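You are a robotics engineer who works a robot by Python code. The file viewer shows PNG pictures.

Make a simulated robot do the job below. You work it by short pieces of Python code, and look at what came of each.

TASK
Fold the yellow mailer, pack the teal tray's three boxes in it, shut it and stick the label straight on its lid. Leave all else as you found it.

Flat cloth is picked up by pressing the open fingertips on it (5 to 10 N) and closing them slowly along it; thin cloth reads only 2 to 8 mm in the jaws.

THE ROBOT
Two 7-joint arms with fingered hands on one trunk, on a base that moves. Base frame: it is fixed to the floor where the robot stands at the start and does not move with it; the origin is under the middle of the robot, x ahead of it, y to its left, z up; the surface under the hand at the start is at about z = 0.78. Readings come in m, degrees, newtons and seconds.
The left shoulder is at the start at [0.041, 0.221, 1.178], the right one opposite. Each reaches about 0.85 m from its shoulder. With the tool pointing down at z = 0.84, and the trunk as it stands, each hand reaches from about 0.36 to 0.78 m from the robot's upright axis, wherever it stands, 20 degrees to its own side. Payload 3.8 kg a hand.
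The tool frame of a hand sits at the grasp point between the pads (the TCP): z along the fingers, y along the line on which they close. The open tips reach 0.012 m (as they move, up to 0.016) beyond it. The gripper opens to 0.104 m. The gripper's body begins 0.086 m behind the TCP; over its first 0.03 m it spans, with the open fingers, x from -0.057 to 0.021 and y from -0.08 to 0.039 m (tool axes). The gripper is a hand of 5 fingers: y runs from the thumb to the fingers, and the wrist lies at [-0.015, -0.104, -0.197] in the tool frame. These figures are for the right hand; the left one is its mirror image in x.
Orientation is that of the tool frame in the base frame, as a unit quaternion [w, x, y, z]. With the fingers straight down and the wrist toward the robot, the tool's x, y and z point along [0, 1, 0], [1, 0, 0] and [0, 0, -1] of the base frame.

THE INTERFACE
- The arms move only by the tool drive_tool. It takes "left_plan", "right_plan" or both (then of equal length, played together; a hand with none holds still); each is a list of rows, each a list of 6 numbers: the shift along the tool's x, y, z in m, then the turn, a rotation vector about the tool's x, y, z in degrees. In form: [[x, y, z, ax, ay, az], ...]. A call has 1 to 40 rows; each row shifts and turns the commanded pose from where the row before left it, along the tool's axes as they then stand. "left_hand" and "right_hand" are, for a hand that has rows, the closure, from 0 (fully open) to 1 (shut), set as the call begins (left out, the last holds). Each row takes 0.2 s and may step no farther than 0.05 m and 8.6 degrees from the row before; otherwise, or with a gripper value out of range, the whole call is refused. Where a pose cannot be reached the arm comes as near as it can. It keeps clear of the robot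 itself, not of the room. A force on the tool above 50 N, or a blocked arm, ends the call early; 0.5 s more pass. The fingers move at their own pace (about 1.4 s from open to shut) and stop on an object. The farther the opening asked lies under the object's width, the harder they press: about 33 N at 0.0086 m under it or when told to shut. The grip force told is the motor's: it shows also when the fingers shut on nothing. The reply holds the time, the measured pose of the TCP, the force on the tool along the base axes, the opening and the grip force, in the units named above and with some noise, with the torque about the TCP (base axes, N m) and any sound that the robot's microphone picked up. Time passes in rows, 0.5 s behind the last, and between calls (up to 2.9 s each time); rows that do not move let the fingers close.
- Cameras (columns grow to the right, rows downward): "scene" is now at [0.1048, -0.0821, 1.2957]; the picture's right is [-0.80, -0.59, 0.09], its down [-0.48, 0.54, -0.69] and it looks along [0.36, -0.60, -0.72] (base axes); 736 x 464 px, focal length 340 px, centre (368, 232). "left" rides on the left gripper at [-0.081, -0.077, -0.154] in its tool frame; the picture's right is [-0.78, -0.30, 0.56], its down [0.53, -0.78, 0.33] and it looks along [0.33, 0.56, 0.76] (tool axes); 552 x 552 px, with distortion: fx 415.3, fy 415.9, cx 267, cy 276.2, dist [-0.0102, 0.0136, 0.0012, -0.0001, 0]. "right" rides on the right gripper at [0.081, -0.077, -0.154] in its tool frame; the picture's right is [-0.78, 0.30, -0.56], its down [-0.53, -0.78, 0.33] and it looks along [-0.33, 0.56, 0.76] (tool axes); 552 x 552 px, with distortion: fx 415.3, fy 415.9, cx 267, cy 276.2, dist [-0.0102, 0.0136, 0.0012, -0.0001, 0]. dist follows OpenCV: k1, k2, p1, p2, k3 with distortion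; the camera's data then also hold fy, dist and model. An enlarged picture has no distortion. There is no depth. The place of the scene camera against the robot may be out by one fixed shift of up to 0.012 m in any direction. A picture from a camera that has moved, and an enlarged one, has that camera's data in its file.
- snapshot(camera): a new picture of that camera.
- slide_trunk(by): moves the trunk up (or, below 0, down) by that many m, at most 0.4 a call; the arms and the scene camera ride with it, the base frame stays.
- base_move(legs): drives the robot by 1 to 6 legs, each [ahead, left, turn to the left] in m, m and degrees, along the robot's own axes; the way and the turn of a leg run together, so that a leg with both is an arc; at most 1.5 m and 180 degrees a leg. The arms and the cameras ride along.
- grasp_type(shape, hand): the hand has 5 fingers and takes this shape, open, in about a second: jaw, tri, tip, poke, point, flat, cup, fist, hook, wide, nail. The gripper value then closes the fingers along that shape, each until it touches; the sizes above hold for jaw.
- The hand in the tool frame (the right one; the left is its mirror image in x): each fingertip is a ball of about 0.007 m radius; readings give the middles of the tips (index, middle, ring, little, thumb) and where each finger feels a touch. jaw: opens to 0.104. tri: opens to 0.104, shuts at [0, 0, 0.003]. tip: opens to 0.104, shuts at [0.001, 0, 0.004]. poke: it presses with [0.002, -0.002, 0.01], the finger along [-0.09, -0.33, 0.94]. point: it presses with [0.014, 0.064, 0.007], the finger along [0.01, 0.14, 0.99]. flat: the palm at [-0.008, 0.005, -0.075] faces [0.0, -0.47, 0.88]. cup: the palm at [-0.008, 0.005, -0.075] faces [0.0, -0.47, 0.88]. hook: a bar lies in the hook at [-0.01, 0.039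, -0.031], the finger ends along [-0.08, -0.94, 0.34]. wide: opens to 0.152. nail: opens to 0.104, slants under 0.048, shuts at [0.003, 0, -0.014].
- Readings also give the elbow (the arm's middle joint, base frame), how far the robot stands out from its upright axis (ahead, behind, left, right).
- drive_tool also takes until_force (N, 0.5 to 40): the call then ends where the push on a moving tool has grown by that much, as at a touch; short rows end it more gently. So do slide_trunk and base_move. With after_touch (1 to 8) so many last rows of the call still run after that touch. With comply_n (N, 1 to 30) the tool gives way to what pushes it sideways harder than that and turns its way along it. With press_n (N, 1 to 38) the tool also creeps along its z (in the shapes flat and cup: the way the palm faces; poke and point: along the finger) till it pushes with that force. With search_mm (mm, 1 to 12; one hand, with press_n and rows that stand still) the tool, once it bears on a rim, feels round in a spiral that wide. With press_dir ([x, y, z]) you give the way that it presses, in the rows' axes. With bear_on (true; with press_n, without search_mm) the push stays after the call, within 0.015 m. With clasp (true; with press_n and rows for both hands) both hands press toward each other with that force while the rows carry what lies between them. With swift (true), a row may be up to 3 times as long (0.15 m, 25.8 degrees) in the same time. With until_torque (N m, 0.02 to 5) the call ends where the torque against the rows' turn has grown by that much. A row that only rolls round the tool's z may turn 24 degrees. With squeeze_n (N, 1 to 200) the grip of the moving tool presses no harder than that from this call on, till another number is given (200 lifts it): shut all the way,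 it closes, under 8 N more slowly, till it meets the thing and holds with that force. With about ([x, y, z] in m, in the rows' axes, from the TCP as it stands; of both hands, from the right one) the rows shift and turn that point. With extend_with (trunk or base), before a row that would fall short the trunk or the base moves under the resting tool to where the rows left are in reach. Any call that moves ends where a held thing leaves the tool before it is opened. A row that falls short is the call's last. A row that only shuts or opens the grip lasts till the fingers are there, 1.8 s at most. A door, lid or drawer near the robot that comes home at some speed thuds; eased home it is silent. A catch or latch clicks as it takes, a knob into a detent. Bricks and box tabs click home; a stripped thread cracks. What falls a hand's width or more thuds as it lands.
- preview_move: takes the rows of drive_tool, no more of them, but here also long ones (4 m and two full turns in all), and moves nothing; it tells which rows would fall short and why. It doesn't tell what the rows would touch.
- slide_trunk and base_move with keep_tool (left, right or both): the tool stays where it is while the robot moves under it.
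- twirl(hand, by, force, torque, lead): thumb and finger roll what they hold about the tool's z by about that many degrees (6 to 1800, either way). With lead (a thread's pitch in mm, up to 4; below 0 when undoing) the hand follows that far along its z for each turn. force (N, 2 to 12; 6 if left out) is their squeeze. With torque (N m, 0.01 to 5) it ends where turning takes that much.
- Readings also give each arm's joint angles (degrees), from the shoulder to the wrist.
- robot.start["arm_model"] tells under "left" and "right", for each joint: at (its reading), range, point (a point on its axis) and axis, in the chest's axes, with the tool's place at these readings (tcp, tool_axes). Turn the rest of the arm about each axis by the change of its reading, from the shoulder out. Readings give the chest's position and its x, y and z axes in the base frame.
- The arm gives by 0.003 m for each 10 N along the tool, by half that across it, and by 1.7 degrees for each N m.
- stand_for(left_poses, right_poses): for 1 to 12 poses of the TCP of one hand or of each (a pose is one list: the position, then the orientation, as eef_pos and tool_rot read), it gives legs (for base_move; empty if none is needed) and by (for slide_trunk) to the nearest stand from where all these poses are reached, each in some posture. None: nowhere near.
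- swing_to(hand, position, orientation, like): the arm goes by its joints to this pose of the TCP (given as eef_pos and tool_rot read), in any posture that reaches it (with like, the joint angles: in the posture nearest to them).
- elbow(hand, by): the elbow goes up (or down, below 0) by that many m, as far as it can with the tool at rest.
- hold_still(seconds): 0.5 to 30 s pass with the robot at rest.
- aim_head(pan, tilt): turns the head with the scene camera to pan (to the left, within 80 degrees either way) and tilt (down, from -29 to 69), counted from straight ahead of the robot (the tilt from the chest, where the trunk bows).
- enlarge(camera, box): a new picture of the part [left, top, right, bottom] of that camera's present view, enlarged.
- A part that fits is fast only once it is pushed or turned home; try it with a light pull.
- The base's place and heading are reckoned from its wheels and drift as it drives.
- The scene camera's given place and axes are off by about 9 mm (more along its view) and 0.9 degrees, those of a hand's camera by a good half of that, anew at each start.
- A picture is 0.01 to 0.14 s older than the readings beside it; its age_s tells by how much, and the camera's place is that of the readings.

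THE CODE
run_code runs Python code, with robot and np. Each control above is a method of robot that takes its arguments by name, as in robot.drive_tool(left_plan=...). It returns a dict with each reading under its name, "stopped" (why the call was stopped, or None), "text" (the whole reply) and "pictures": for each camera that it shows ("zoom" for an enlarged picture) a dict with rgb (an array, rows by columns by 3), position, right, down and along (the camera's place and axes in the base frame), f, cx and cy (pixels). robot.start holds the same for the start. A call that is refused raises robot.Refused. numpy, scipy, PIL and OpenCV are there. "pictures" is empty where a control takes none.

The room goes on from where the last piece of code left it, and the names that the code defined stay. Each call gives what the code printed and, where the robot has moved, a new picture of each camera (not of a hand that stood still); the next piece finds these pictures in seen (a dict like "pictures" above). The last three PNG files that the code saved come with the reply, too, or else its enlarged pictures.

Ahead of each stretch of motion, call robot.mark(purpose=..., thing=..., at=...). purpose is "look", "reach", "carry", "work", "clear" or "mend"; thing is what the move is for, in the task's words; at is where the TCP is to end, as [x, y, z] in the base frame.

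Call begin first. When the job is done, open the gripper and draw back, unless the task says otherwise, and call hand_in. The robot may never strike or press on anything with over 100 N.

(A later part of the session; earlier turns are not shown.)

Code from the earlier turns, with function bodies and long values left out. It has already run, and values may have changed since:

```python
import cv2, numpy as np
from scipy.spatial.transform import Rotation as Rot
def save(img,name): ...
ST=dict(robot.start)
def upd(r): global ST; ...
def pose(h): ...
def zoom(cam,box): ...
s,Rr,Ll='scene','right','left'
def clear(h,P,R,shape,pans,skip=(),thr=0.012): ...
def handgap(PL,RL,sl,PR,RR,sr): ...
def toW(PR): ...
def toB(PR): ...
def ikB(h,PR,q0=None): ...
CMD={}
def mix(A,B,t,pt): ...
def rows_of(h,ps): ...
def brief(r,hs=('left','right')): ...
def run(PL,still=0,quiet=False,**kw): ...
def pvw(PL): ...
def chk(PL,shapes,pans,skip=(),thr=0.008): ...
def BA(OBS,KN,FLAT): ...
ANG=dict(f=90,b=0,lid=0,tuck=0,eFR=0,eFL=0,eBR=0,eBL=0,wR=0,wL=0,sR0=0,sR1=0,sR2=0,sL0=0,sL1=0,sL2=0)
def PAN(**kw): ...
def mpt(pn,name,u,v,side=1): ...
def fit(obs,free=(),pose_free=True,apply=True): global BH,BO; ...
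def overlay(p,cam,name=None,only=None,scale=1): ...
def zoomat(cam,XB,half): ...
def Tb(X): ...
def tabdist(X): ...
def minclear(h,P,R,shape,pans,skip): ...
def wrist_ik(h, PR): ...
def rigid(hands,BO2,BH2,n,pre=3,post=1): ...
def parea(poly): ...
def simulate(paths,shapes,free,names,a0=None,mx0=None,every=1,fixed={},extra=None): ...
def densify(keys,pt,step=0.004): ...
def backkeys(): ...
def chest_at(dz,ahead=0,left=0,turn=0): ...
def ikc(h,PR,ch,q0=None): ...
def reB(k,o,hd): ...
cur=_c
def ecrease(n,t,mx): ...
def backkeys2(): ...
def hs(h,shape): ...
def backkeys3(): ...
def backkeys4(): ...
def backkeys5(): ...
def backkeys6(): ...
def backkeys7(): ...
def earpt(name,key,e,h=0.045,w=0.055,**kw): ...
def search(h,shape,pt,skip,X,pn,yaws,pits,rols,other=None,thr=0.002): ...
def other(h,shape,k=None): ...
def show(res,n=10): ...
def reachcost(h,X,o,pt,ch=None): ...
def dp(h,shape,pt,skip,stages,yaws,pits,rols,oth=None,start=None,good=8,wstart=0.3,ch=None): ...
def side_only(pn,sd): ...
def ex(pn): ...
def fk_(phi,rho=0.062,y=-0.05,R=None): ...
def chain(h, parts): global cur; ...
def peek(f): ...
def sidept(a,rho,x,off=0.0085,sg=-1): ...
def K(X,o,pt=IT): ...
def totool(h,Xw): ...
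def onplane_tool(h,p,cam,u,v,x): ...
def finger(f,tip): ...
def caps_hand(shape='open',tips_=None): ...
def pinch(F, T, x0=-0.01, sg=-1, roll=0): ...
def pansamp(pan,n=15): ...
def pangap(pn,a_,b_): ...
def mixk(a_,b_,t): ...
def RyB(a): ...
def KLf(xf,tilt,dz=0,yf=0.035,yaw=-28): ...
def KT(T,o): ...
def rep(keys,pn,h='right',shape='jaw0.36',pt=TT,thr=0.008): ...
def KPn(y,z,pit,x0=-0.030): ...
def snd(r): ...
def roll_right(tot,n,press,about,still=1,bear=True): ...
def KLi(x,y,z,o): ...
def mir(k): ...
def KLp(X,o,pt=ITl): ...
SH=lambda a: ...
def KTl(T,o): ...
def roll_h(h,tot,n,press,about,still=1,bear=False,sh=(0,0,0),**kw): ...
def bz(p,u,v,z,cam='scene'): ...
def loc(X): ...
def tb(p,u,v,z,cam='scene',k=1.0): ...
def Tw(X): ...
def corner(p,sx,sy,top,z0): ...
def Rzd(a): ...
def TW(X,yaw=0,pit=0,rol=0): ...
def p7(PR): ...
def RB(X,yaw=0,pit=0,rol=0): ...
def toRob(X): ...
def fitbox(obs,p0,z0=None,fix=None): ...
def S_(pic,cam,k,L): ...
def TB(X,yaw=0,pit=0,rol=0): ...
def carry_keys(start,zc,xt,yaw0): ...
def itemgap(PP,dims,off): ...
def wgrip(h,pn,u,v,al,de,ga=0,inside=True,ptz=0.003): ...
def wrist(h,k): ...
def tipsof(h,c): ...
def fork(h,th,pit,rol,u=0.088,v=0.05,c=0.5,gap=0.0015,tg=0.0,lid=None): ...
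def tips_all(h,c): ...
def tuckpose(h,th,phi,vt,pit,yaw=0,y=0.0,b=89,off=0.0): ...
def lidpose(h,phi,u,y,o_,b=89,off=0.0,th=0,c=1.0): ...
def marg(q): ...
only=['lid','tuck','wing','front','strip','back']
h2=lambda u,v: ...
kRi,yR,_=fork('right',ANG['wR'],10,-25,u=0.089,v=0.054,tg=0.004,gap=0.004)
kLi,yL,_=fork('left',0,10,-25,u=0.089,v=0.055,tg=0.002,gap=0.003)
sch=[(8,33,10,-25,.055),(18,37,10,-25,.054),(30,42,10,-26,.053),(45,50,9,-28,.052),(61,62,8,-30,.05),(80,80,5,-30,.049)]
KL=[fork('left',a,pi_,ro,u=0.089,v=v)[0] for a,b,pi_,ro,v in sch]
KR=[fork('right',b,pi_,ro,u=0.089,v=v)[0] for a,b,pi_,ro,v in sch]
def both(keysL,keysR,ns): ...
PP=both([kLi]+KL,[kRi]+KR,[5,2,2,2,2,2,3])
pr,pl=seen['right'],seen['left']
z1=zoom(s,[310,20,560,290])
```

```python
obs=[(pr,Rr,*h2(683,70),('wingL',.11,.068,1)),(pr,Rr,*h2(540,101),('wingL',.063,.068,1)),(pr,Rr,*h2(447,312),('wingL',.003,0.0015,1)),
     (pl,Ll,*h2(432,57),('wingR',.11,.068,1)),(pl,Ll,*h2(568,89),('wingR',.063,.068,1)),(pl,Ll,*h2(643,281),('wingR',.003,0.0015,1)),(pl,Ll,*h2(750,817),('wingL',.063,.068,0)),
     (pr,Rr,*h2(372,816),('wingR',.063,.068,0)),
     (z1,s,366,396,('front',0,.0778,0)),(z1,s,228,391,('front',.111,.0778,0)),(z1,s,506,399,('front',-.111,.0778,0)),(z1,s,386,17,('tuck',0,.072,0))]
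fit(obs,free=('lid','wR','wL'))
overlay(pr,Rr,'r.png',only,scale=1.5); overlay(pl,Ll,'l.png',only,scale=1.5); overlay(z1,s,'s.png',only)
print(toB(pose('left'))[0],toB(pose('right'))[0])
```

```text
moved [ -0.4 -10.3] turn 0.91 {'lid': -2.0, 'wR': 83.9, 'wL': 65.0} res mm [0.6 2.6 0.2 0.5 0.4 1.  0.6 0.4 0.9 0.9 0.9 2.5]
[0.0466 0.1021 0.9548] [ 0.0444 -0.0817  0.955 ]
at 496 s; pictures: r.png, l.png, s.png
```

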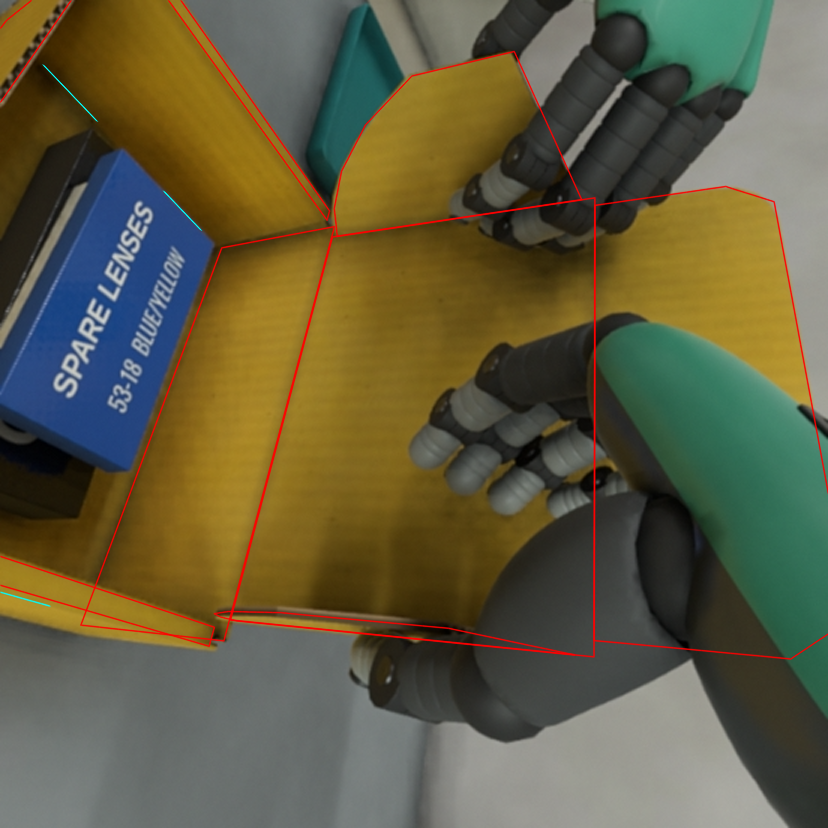

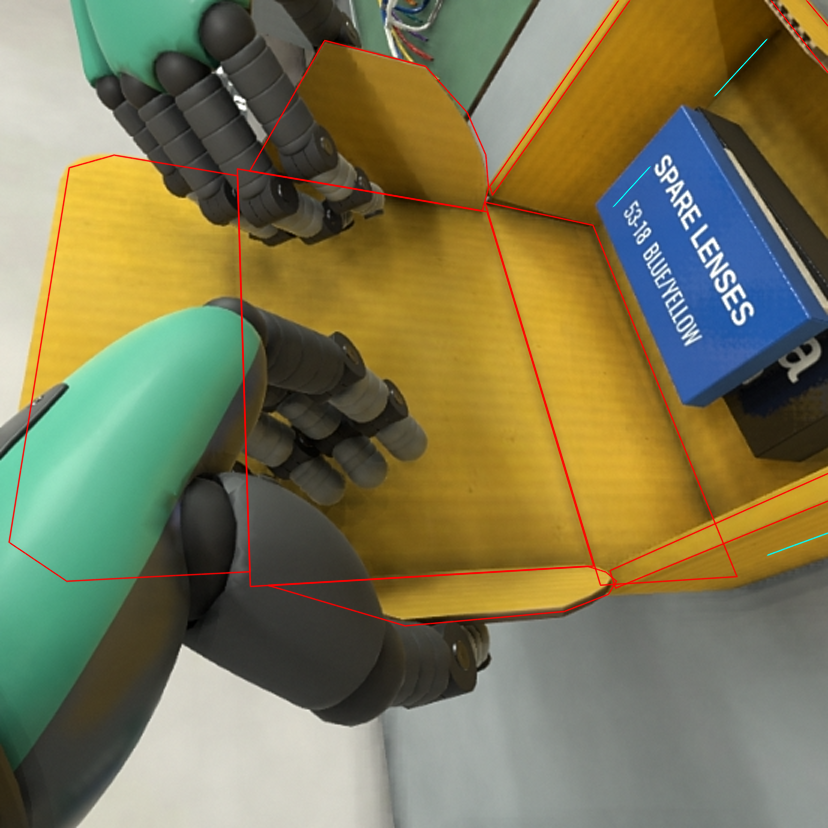

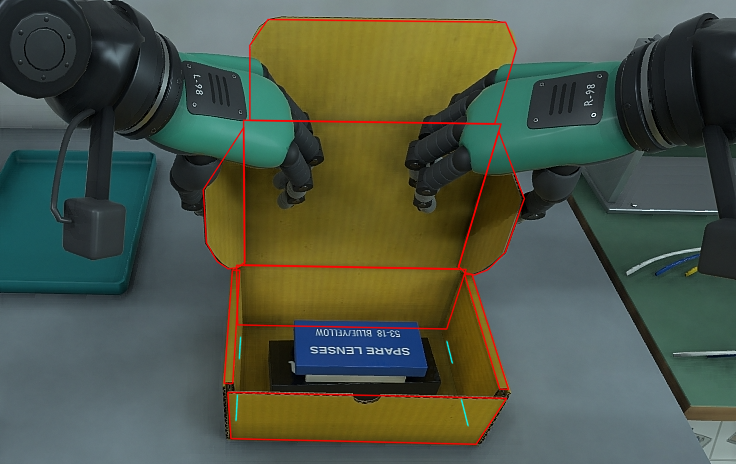

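```python
CMD.clear()
pn=PAN(wR=103,wL=104,lid=1)
gL=wgrip('left',pn,0.09,0.048,60,0,0,False); gR=wgrip('right',pn,0.09,0.048,60,0,0,False)
print(gL[0],gR[0])
PP=both([gL],[gR],[4]); print(pvw(PP))
robot.mark(purpose='work',thing='mailer lid wings',at=toW(gL)[0].tolist())
r=run(PP,still=3,left_hand=1.0,right_hand=1.0,squeeze_n=10)
```

```text
[0.0347 0.091  0.9536] [ 0.0345 -0.0919  0.9536]
4 rows: every row is in reach
t=498.1 stop=None
 l tcp[0.0336 0.091  0.9538] idx[0.0301 0.0879 0.9481] thb[0.0277 0.1213 0.9524] F[-0.9  0.6  0.2] w=0.0159 g=10.1 q=[67, 27, -52, 106, 53, -75, -24]
 r tcp[ 0.0332 -0.0912  0.9538] idx[ 0.0303 -0.0865  0.947 ] thb[ 0.0263 -0.1259  0.9513] F[-0.6 -0.6 -0.2] w=0.0158 g=8.3 q=[60, 56, -41, 111, 77, -66, -43]
  >left_mean force: [0.2, 1.42, -0.21]
  >left_touch: [-, -, [0.0299, -0.0002, 0.0028], [0.0457, 0.0026, -0.0107], [-0.0021, -0.0296, -0.0193]]
  >right_mean force: [-0.89, -0.94, -0.34]
  >right_touch: [-, -, -, -, [0.0029, -0.0333, -0.0244]]
  >left joints allow a turn about the tool's z of: [160.0, -140.0]
  >right joints allow a turn about the tool's z of: [170.0, -160.0]
at 498 s; pictures: scene, right, left
```

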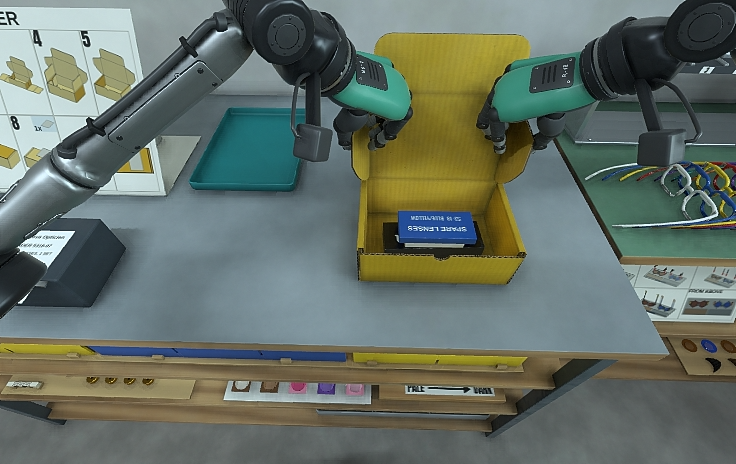

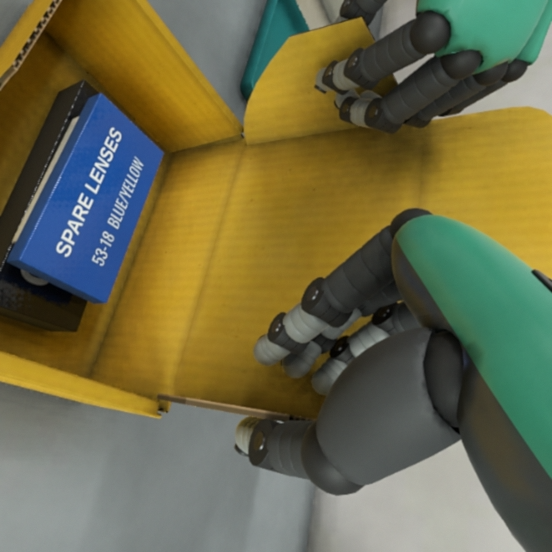

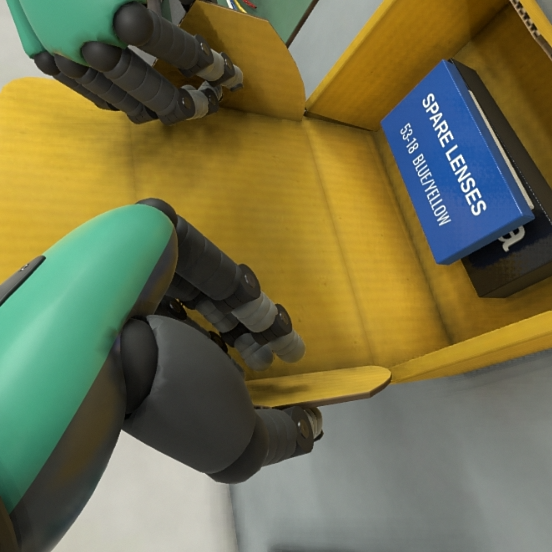

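```python
r=robot.snapshot(camera='right'); pr=r['pictures']['right']; print(r['text'][:1500])
pl=robot.snapshot(camera='left')['pictures']['left']
z1=zoom(s,[320,20,570,290]); save(z1['rgb'],'s.png')
save(cv2.resize(pr['rgb'],None,fx=2,fy=2,interpolation=cv2.INTER_CUBIC),'r.png'); save(cv2.resize(pl['rgb'],None,fx=2,fy=2,interpolation=cv2.INTER_CUBIC),'l.png')
print(ST['left_fingertips'],ST['right_fingertips'])
```

```text
taken
[[-0.0062, 0.0022, 0.0032], [0.0111, 0.0064, 0.0042], [0.028, 0.0039, 0.0009], [0.0415, 0.0063, -0.0122], [0.0006, -0.0308, 0.0026]] [[0.0065, 0.004, 0.0043], [-0.0118, 0.0061, 0.0042], [-0.0279, 0.0047, 0.0011], [-0.0433, 0.0069, -0.0119], [0.0003, -0.0353, 0.0031]]
at 499 s; pictures: s.png, r.png, l.png
```

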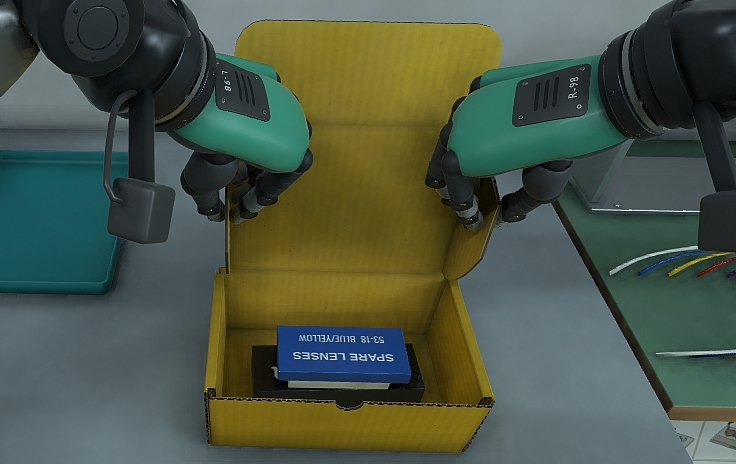

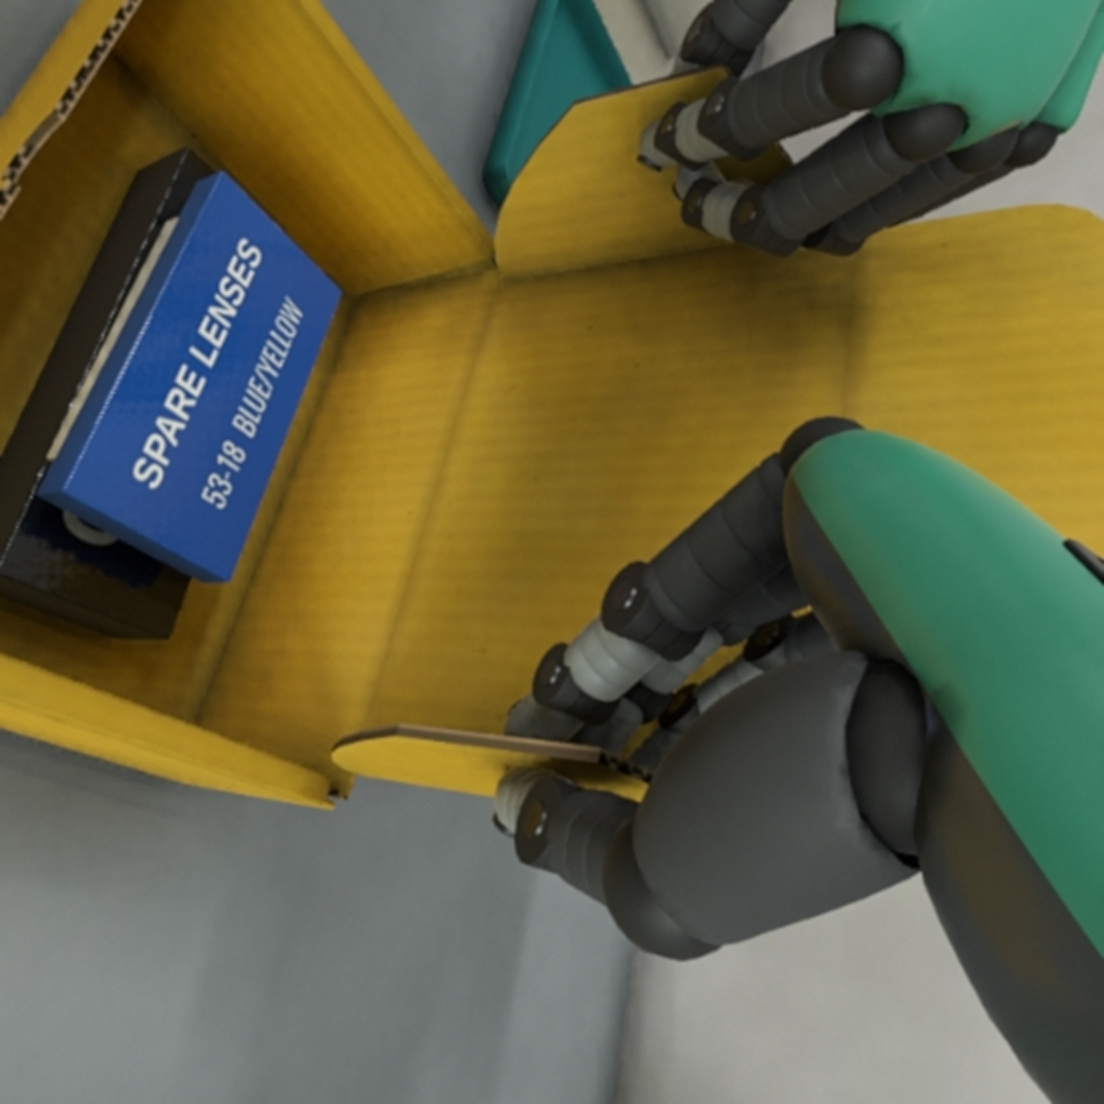

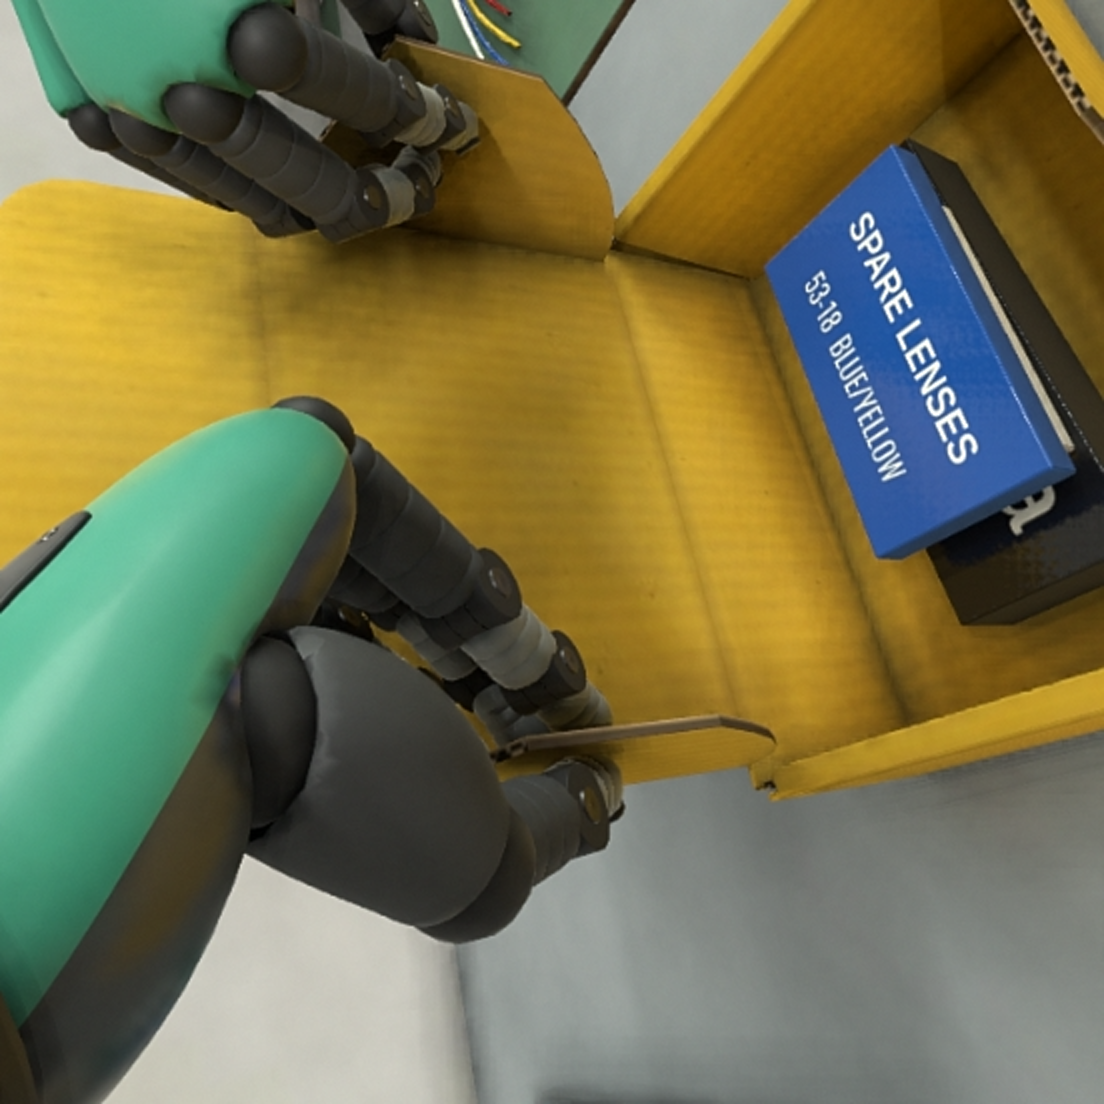

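```python
ANG['wR']=ANG['wL']=95.
obs=[(pr,Rr,*h2(728,69),('wingL',.11,.068,1)),(pr,Rr,*h2(575,106),('wingL',.063,.068,1)),(pr,Rr,*h2(499,276),('wingL',.003,0.0015,1)),
     (pl,Ll,*h2(385,50),('wingR',.11,.068,1)),(pl,Ll,*h2(540,79),('wingR',.063,.068,1)),(pl,Ll,*h2(604,259),('wingR',.003,0.0015,1)),(pl,Ll,*h2(719,721),('wingL',.063,.068,0)),(pl,Ll,*h2(526,745),('wingL',.11,.068,0)),
     (pr,Rr,*h2(400,730),('wingR',.063,.068,0)),(pr,Rr,*h2(599,754),('wingR',.11,.068,0)),
     (z1,s,349,402,('front',0,.0778,0)),(z1,s,209,398,('front',.111,.0778,0)),(z1,s,490,406,('front',-.111,.0778,0)),(z1,s,370,21,('tuck',0,.072,0))]
fit(obs,free=('lid','wR','wL','b'))
overlay(pr,Rr,'r.png',only,scale=1.5); overlay(pl,Ll,'l.png',only,scale=1.5); overlay(z1,s,'s.png',only)
pn=PAN()
for h in('left','right'):
    P,R=toB(pose(h)); o,e1,e2,n,_=pn['wing'+h[0].upper()]; print(h,P,[round((P-o)@a,4) for a in(e1,e2,n)],(R.T@n).round(2))
```

```text
moved [-7.1  0.2] turn -0.48 {'lid': -1.2, 'wR': 90.1, 'wL': 91.7, 'b': 84.5} res mm [1.7 2.6 3.6 3.5 1.5 0.7 0.9 1.  1.6 2.2 0.2 0.2 0.2 1.6]
left [0.0399 0.0911 0.9538] [np.float64(0.0903), np.float64(0.0504), np.float64(0.0104)] [-0.19  0.97 -0.12]
right [ 0.0411 -0.0911  0.9538] [np.float64(0.0905), np.float64(0.0489), np.float64(0.0118)] [ 0.19  0.98 -0.11]
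at 499 s; pictures: r.png, l.png, s.png
```

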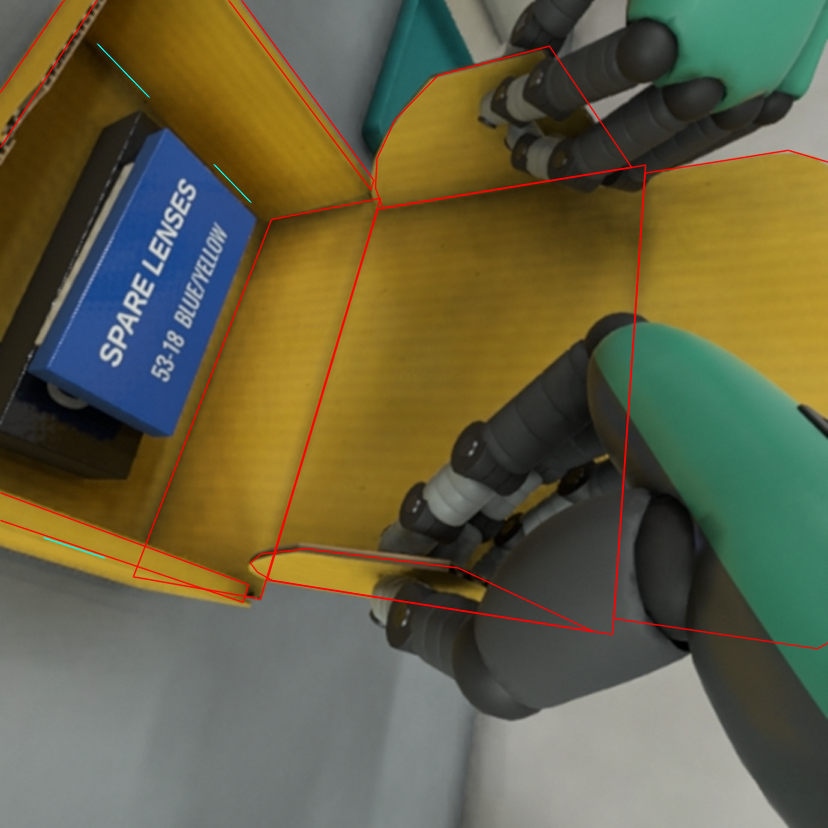

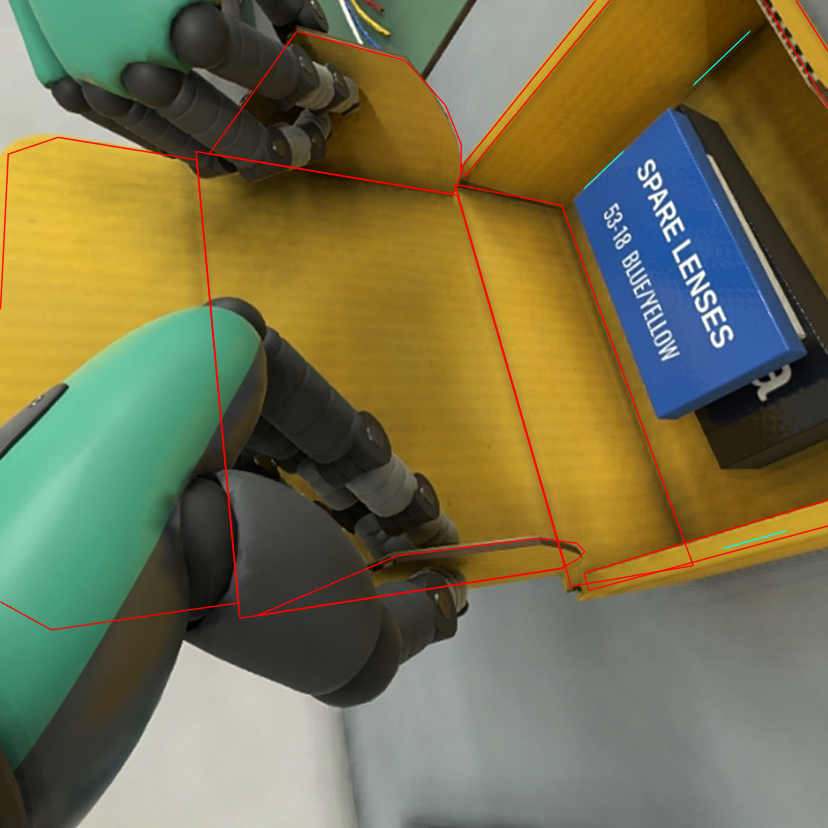

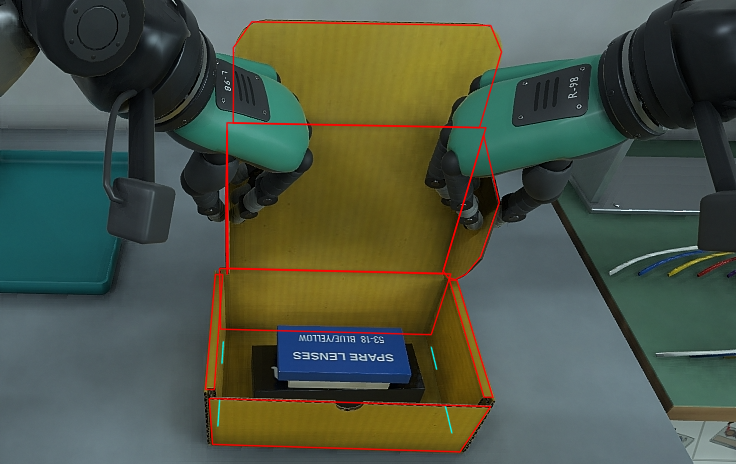

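```python
CMD.clear()
pn=PAN(); H0=pn['lid'][0].copy(); phi0=180-ANG['b']-ANG['lid']; print(H0,phi0, RyB(10))
K0={h:toB(pose(h)) for h in('left','right')}
def lidarc(h,a,inw,sh):
    P,R=K0[h]; sg=1 if h=='left' else -1
    Q=Rot.from_rotvec([0,-np.radians(a),0]).as_matrix()
    return H0+Q@(P+[0,-sg*inw,0]-H0)+[sh,0,0],Q@R
tot=phi0-45
st=[(2,0.005,0),(6,0.009,-0.0005),(13,0.009,-0.0015),(21,0.009,-0.003),(29,0.009,-0.004),(37,0.009,-0.004),(45,0.008,-0.004),(tot,0.007,-0.004)]
KL=[lidarc('left',*x) for x in st]; KR=[lidarc('right',*x) for x in st]
PP=both(KL,KR,[1,1,2,2,2,2,2,2]); print(pvw(PP)); print(KL[-1][0],KR[-1][0])
pe=PAN(b=87.5,lid=47.5,wR=98,wL=98)
for h,k in(('left',KL[-1]),('right',KR[-1])): print(ikB(h,k),clear(h,*k,'jaw0.8',{a:b for a,b in pe.items() if not a.startswith('wing')},thr=0.03))
```

```text
[0.079  0.     0.8582] 96.72402082526659 [[ 0.9848  0.      0.1736]
 [ 0.      1.      0.    ]
 [-0.1736  0.      0.9848]]
14 rows: every row is in reach
[-0.0242  0.0841  0.8867] [-0.0235 -0.0841  0.8877]
(array([ 31.,  38., -64., 125., -41., -42.,   2.]), np.float64(0.0), np.float64(0.0)) {'l3-lid': 9, 'l2-lid': 13, 'l3-tuck': 13, 'l2-tuck': 13, 'r3-lid': 14, 't1-stripL': 15, 't2-stripL': 15, 't3-stripL': 15, 't1-inL': 15, 't2-inL': 15, 't3-inL': 15, 'r2-lid': 16, 't1-outL': 16, 't2-outL': 16, 't1-front': 17, 't2-earFL': 17, 't3-earFL': 17, 't1-earFL': 18, 't3-outL': 18, 't2-front': 22, 'l1-tuck': 23, 'r2-tuck': 24, 'm3-lid': 26, 'm2-lid': 26, 'r1-lid': 26, 'r1-tuck': 26, 'l1-lid': 27, 'r3-tuck': 27, 'i1-front': 29}
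(array([-15.,  38.,  -6., 133.,  32., -12., -75.]), np.float64(0.0), np.float64(0.0)) {'l3-lid': 8, 'l2-lid': 12, 'l2-tuck': 12, 'r3-lid': 13, 'l3-tuck': 13, 'r2-lid': 15, 't3-stripR': 16, 't3-inR': 16, 't1-stripR': 17, 't2-stripR': 17, 't1-inR': 17, 't2-inR': 17, 't2-earFR': 18, 't3-earFR': 18, 't1-outR': 18, 't2-outR': 18, 't1-front': 19, 't3-outR': 19, 't1-earFR': 20, 'l1-tuck': 22, 't2-front': 24, 'r2-tuck': 24, 'm3-lid': 25, 'm2-lid': 26, 'l1-lid': 26, 'r1-lid': 26, 'r3-tuck': 26, 'r1-tuck': 26, 'i1-front': 30}
at 499 s; pictures: scene, right, left
```

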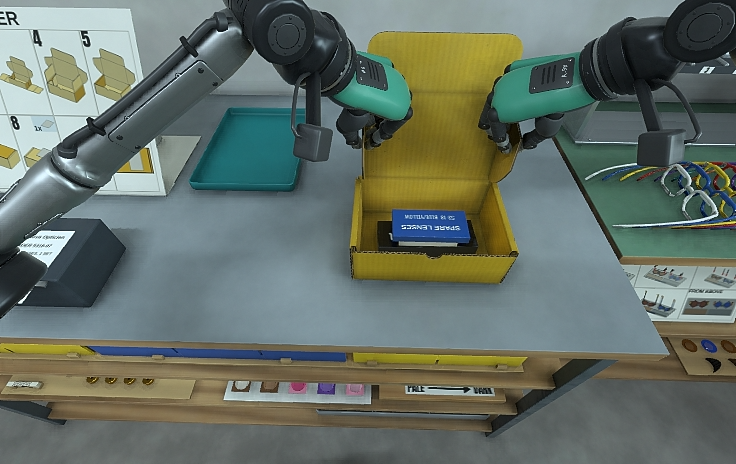

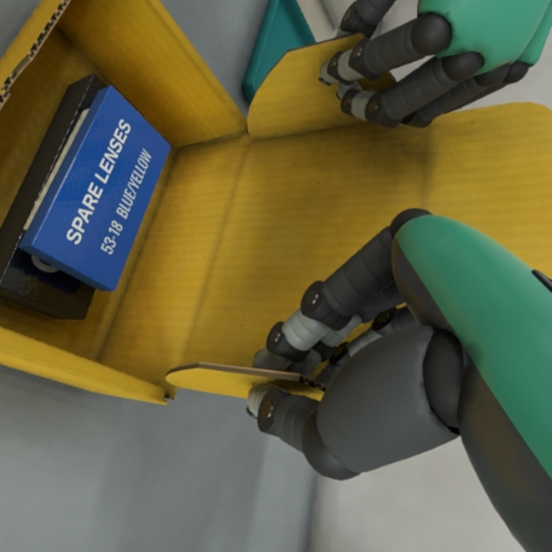

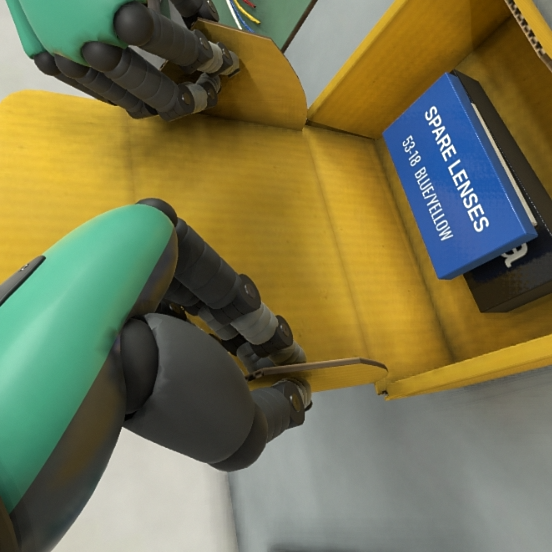

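```python
r=upd(robot.hold_still(seconds=0.5)); brief(r); print(ST['left_fingertips'],ST['right_fingertips'])
pr=robot.snapshot(camera='right')['pictures']['right']; pl=robot.snapshot(camera='left')['pictures']['left']
z1=zoom(s,[320,20,570,290]); save(z1['rgb'],'s.png')
save(cv2.resize(pr['rgb'],None,fx=2,fy=2,interpolation=cv2.INTER_CUBIC),'r.png'); save(cv2.resize(pl['rgb'],None,fx=2,fy=2,interpolation=cv2.INTER_CUBIC),'l.png')
```

```text
t=499.3 stop=None
 l tcp[0.0399 0.0909 0.9537] idx[0.0343 0.0948 0.9501] thb[0.0356 0.1077 0.9518] F[ 0.4 -0.8 -0.3] w=0.0027 g=10.2 q=[67, 27, -52, 105, 53, -75, -25]
 r tcp[ 0.0417 -0.0903  0.9522] idx[ 0.037  -0.095   0.9481] thb[ 0.0384 -0.1074  0.9493] F[-0.8  1.4  0. ] w=0.0003 g=10.3 q=[60, 56, -42, 111, 77, -66, -43]
  >left_mean force: [-0.53, -0.1, 0.56]
  >left_touch: [[-0.0048, -0.01, 0.002], [0.0127, -0.0059, 0.0043], [0.0281, -0.003, 0.0012], [0.0424, -0.0021, -0.0125], [-0.0021, -0.012, 0.0008]]
  >right_mean force: [-0.43, 0.42, 0.19]
  >right_touch: [[0.0042, -0.0096, 0.0025], [-0.012, -0.0074, 0.0045], [-0.0291, -0.0038, 0.0009], [-0.0446, -0.0032, -0.0112], [0.0015, -0.0122, 0.0021]]
[[-0.0057, -0.0051, 0.0012], [0.012, -0.0015, 0.0032], [0.0273, 0.0017, 0.0008], [0.0419, 0.0027, -0.0126], [-0.001, -0.0173, 0.002]] [[0.0051, -0.0055, 0.0021], [-0.0114, -0.0005, 0.0035], [-0.0281, 0.0029, 0.0006], [-0.0424, 0.0024, -0.0119], [0.001, -0.0173, 0.003]]
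at 499 s; pictures: scene, right, s.png, r.png, l.png
```

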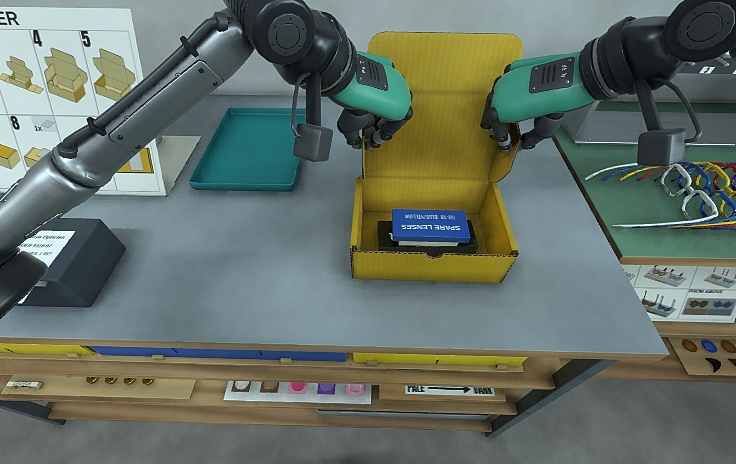

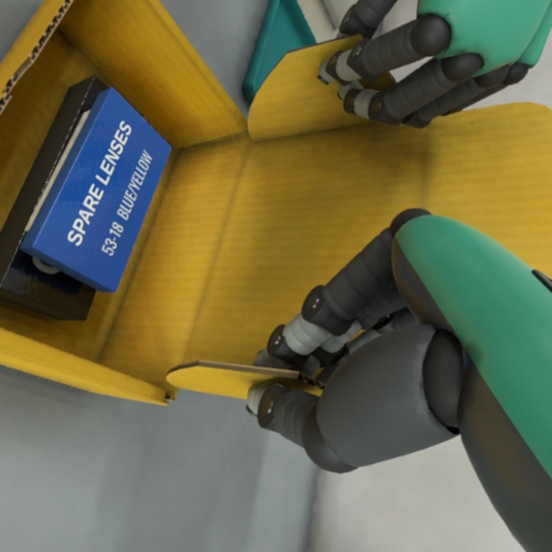

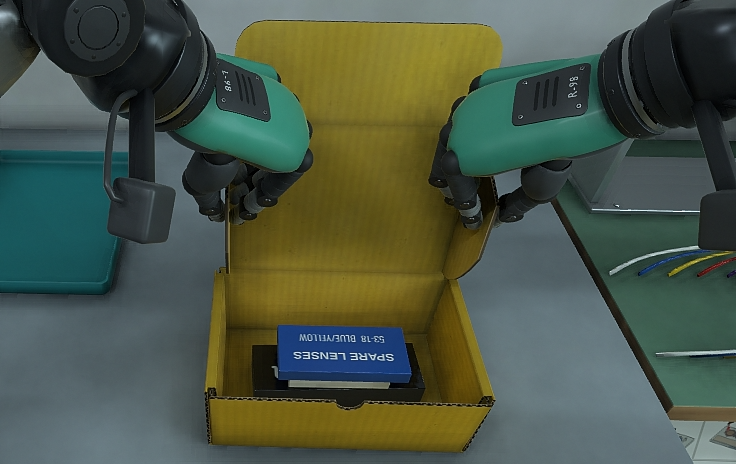

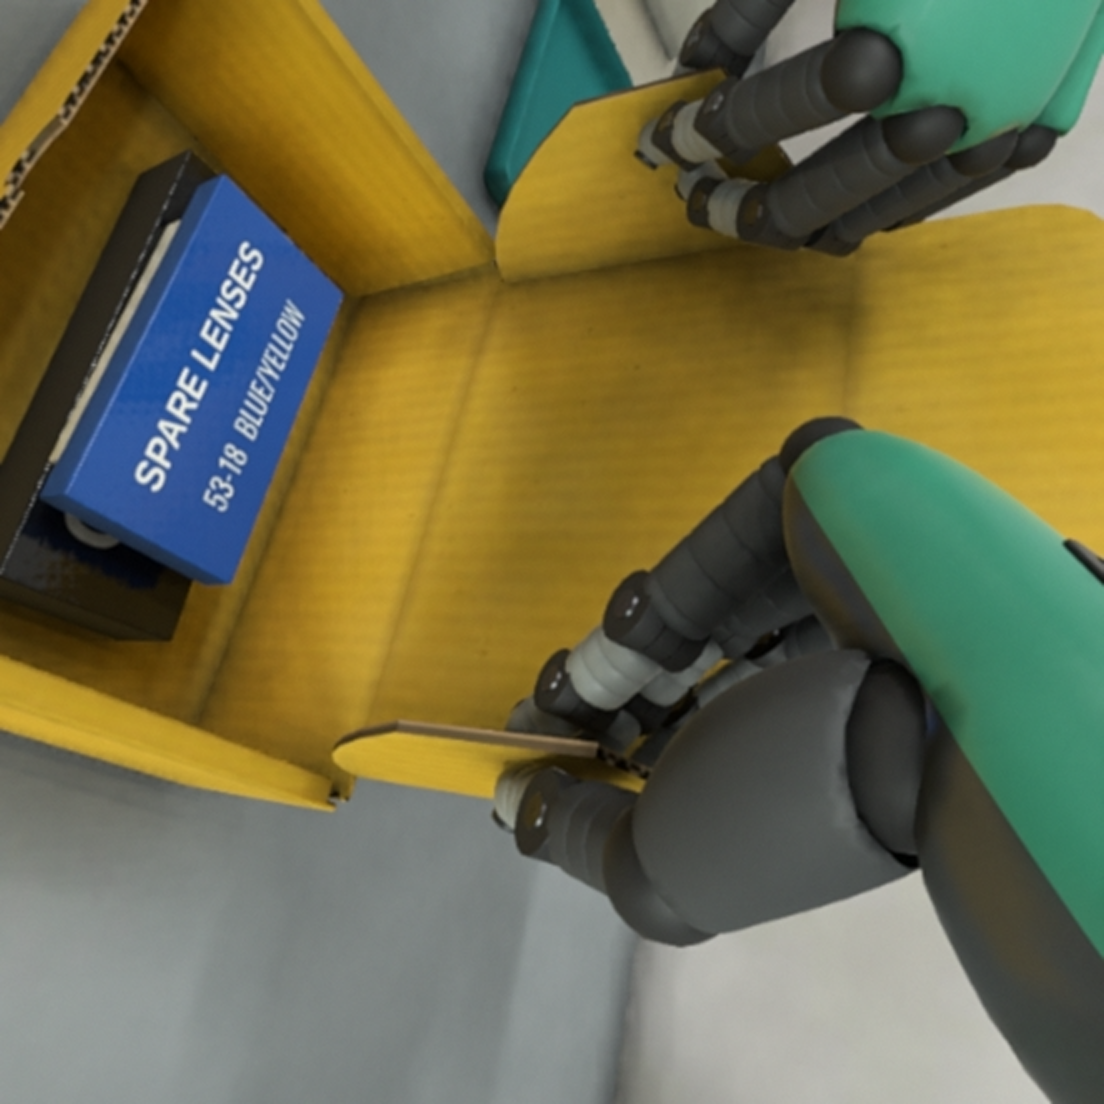

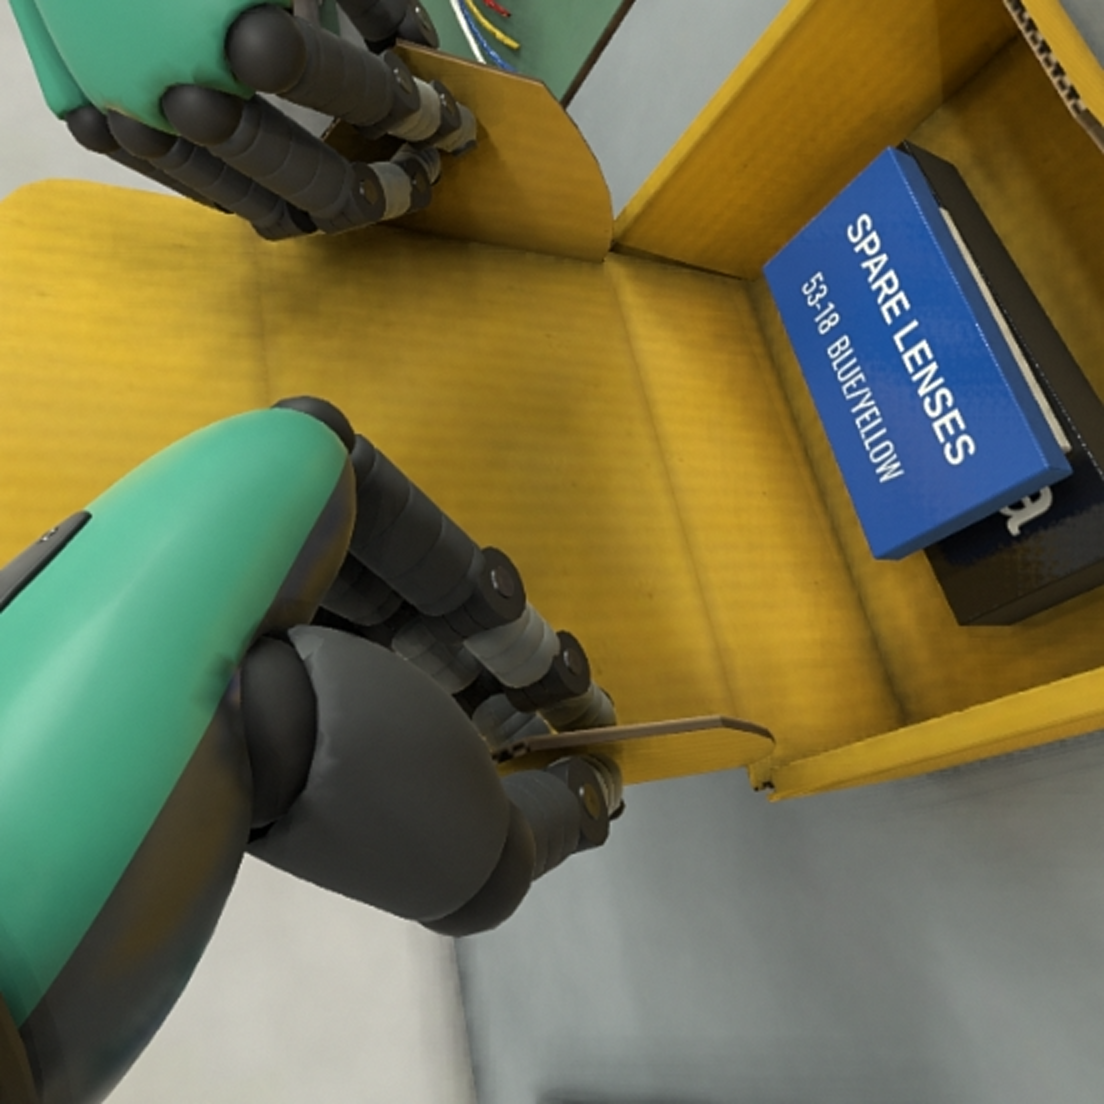

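```python
CMD.clear()
pn=PAN(); H0=pn['lid'][0].copy()
K0={h:toB(pose(h)) for h in('left','right')}
def lidarc(h,a,dw,sh):
    P,R=K0[h]; o,e1,e2,n,_=pn['wing'+h[0].upper()]
    Qw=Rot.from_rotvec(np.cross(e2,n)*np.radians(dw)).as_matrix(); P=o+Qw@(P-o); R=Qw@R
    Q=Rot.from_rotvec([0,-np.radians(a),0]).as_matrix()
    return H0+Q@(P-H0)+[sh,0,0],Q@R
st=[(2,4,0),(6,8,-0.0005),(13,9,-0.0015),(21,9,-0.003),(29,9,-0.004),(37,8,-0.004),(45,7,-0.004),(tot,5,-0.004)]
KL=[lidarc('left',*x) for x in st]; KR=[lidarc('right',*x) for x in st]
PP=both(KL,KR,[1,1,2,2,2,2,2,2]); t=pvw(PP); print(t,KL[-1][0],KR[-1][0])
robot.mark(purpose='work',thing='mailer lid',at=toW(KL[-1])[0].tolist())
if 'every row' in t: r=run(PP,until_force=7)
```

```text
14 rows: every row is in reach [-0.0232  0.0866  0.8876] [-0.0209 -0.0862  0.8881]
t=503.6 stop=None
 l tcp[-0.0242  0.084   0.8881] idx[-0.0252  0.0865  0.8806] thb[-0.0276  0.1001  0.8822] F[-1.2 -1.1  0.8] w=0.0023 g=9.7 q=[37, 38, -72, 124, -46, -49, 12]
 r tcp[-0.0222 -0.0858  0.8888] idx[-0.0239 -0.0885  0.881 ] thb[-0.0232 -0.1018  0.8834] F[-0.1 -0.1  0.8] w=0.0002 g=10.0 q=[-8, 58, -20, 132, -52, -19, 22]
  >left_touch: [[-0.0049, -0.0092, 0.002], [0.0109, -0.0065, 0.0043], [0.0283, -0.0042, 0.0007], [0.0429, -0.0023, -0.0116], [-0.0024, -0.0125, 0.0021]]
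  >right_touch: [[0.006, -0.0097, 0.0022], [-0.0127, -0.0068, 0.0037], [-0.0292, -0.0046, 0.002], [-0.0431, -0.003, -0.0108], [0.0019, -0.0113, 0.0019]]
  >left joints allow a turn about the tool's z of: [190.0, -140.0]
  >right joints allow a turn about the tool's z of: [10.0, -200.0]
at 504 s; pictures: scene, right, left
```

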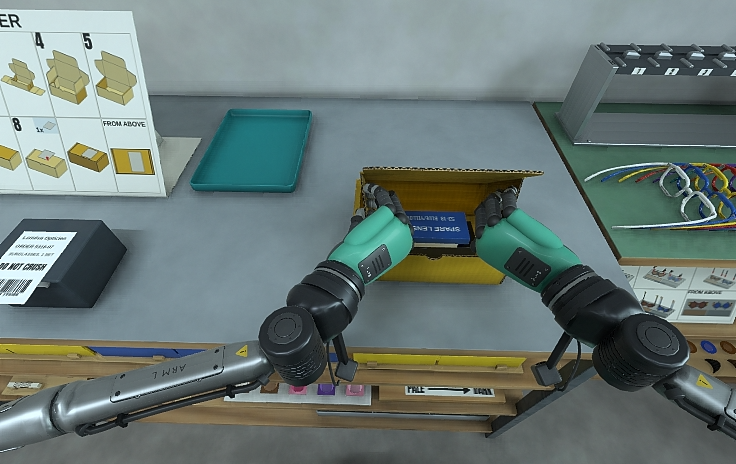

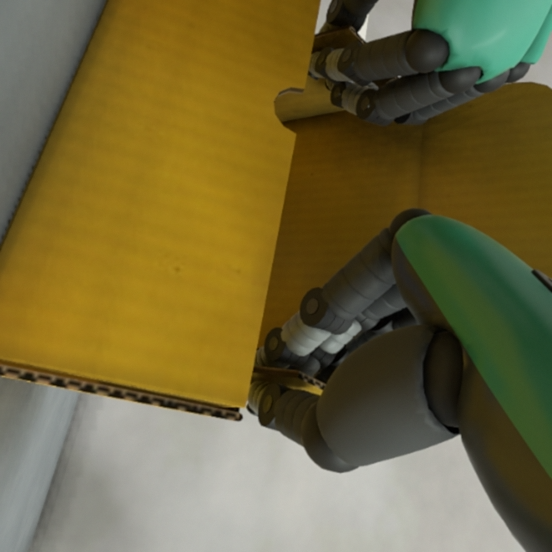

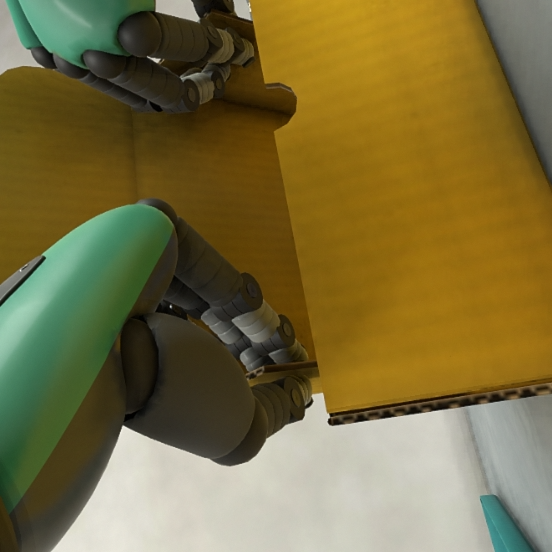

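```python
ANG.update(b=87.5,lid=47.5,wR=96,wL=96)
z1=zoom(s,[335,155,555,295]); save(z1['rgb'],'s0.png')
overlay(z1,s,'s.png',only)
z2=zoom(s,[345,165,415,235]); z3=zoom(s,[470,165,545,240])
save(np.hstack([cv2.resize(z2['rgb'],(600,600)),cv2.resize(z3['rgb'],(600,600))]),'z.png')
```

```text
at 504 s; pictures: s0.png, s.png, z.png
```

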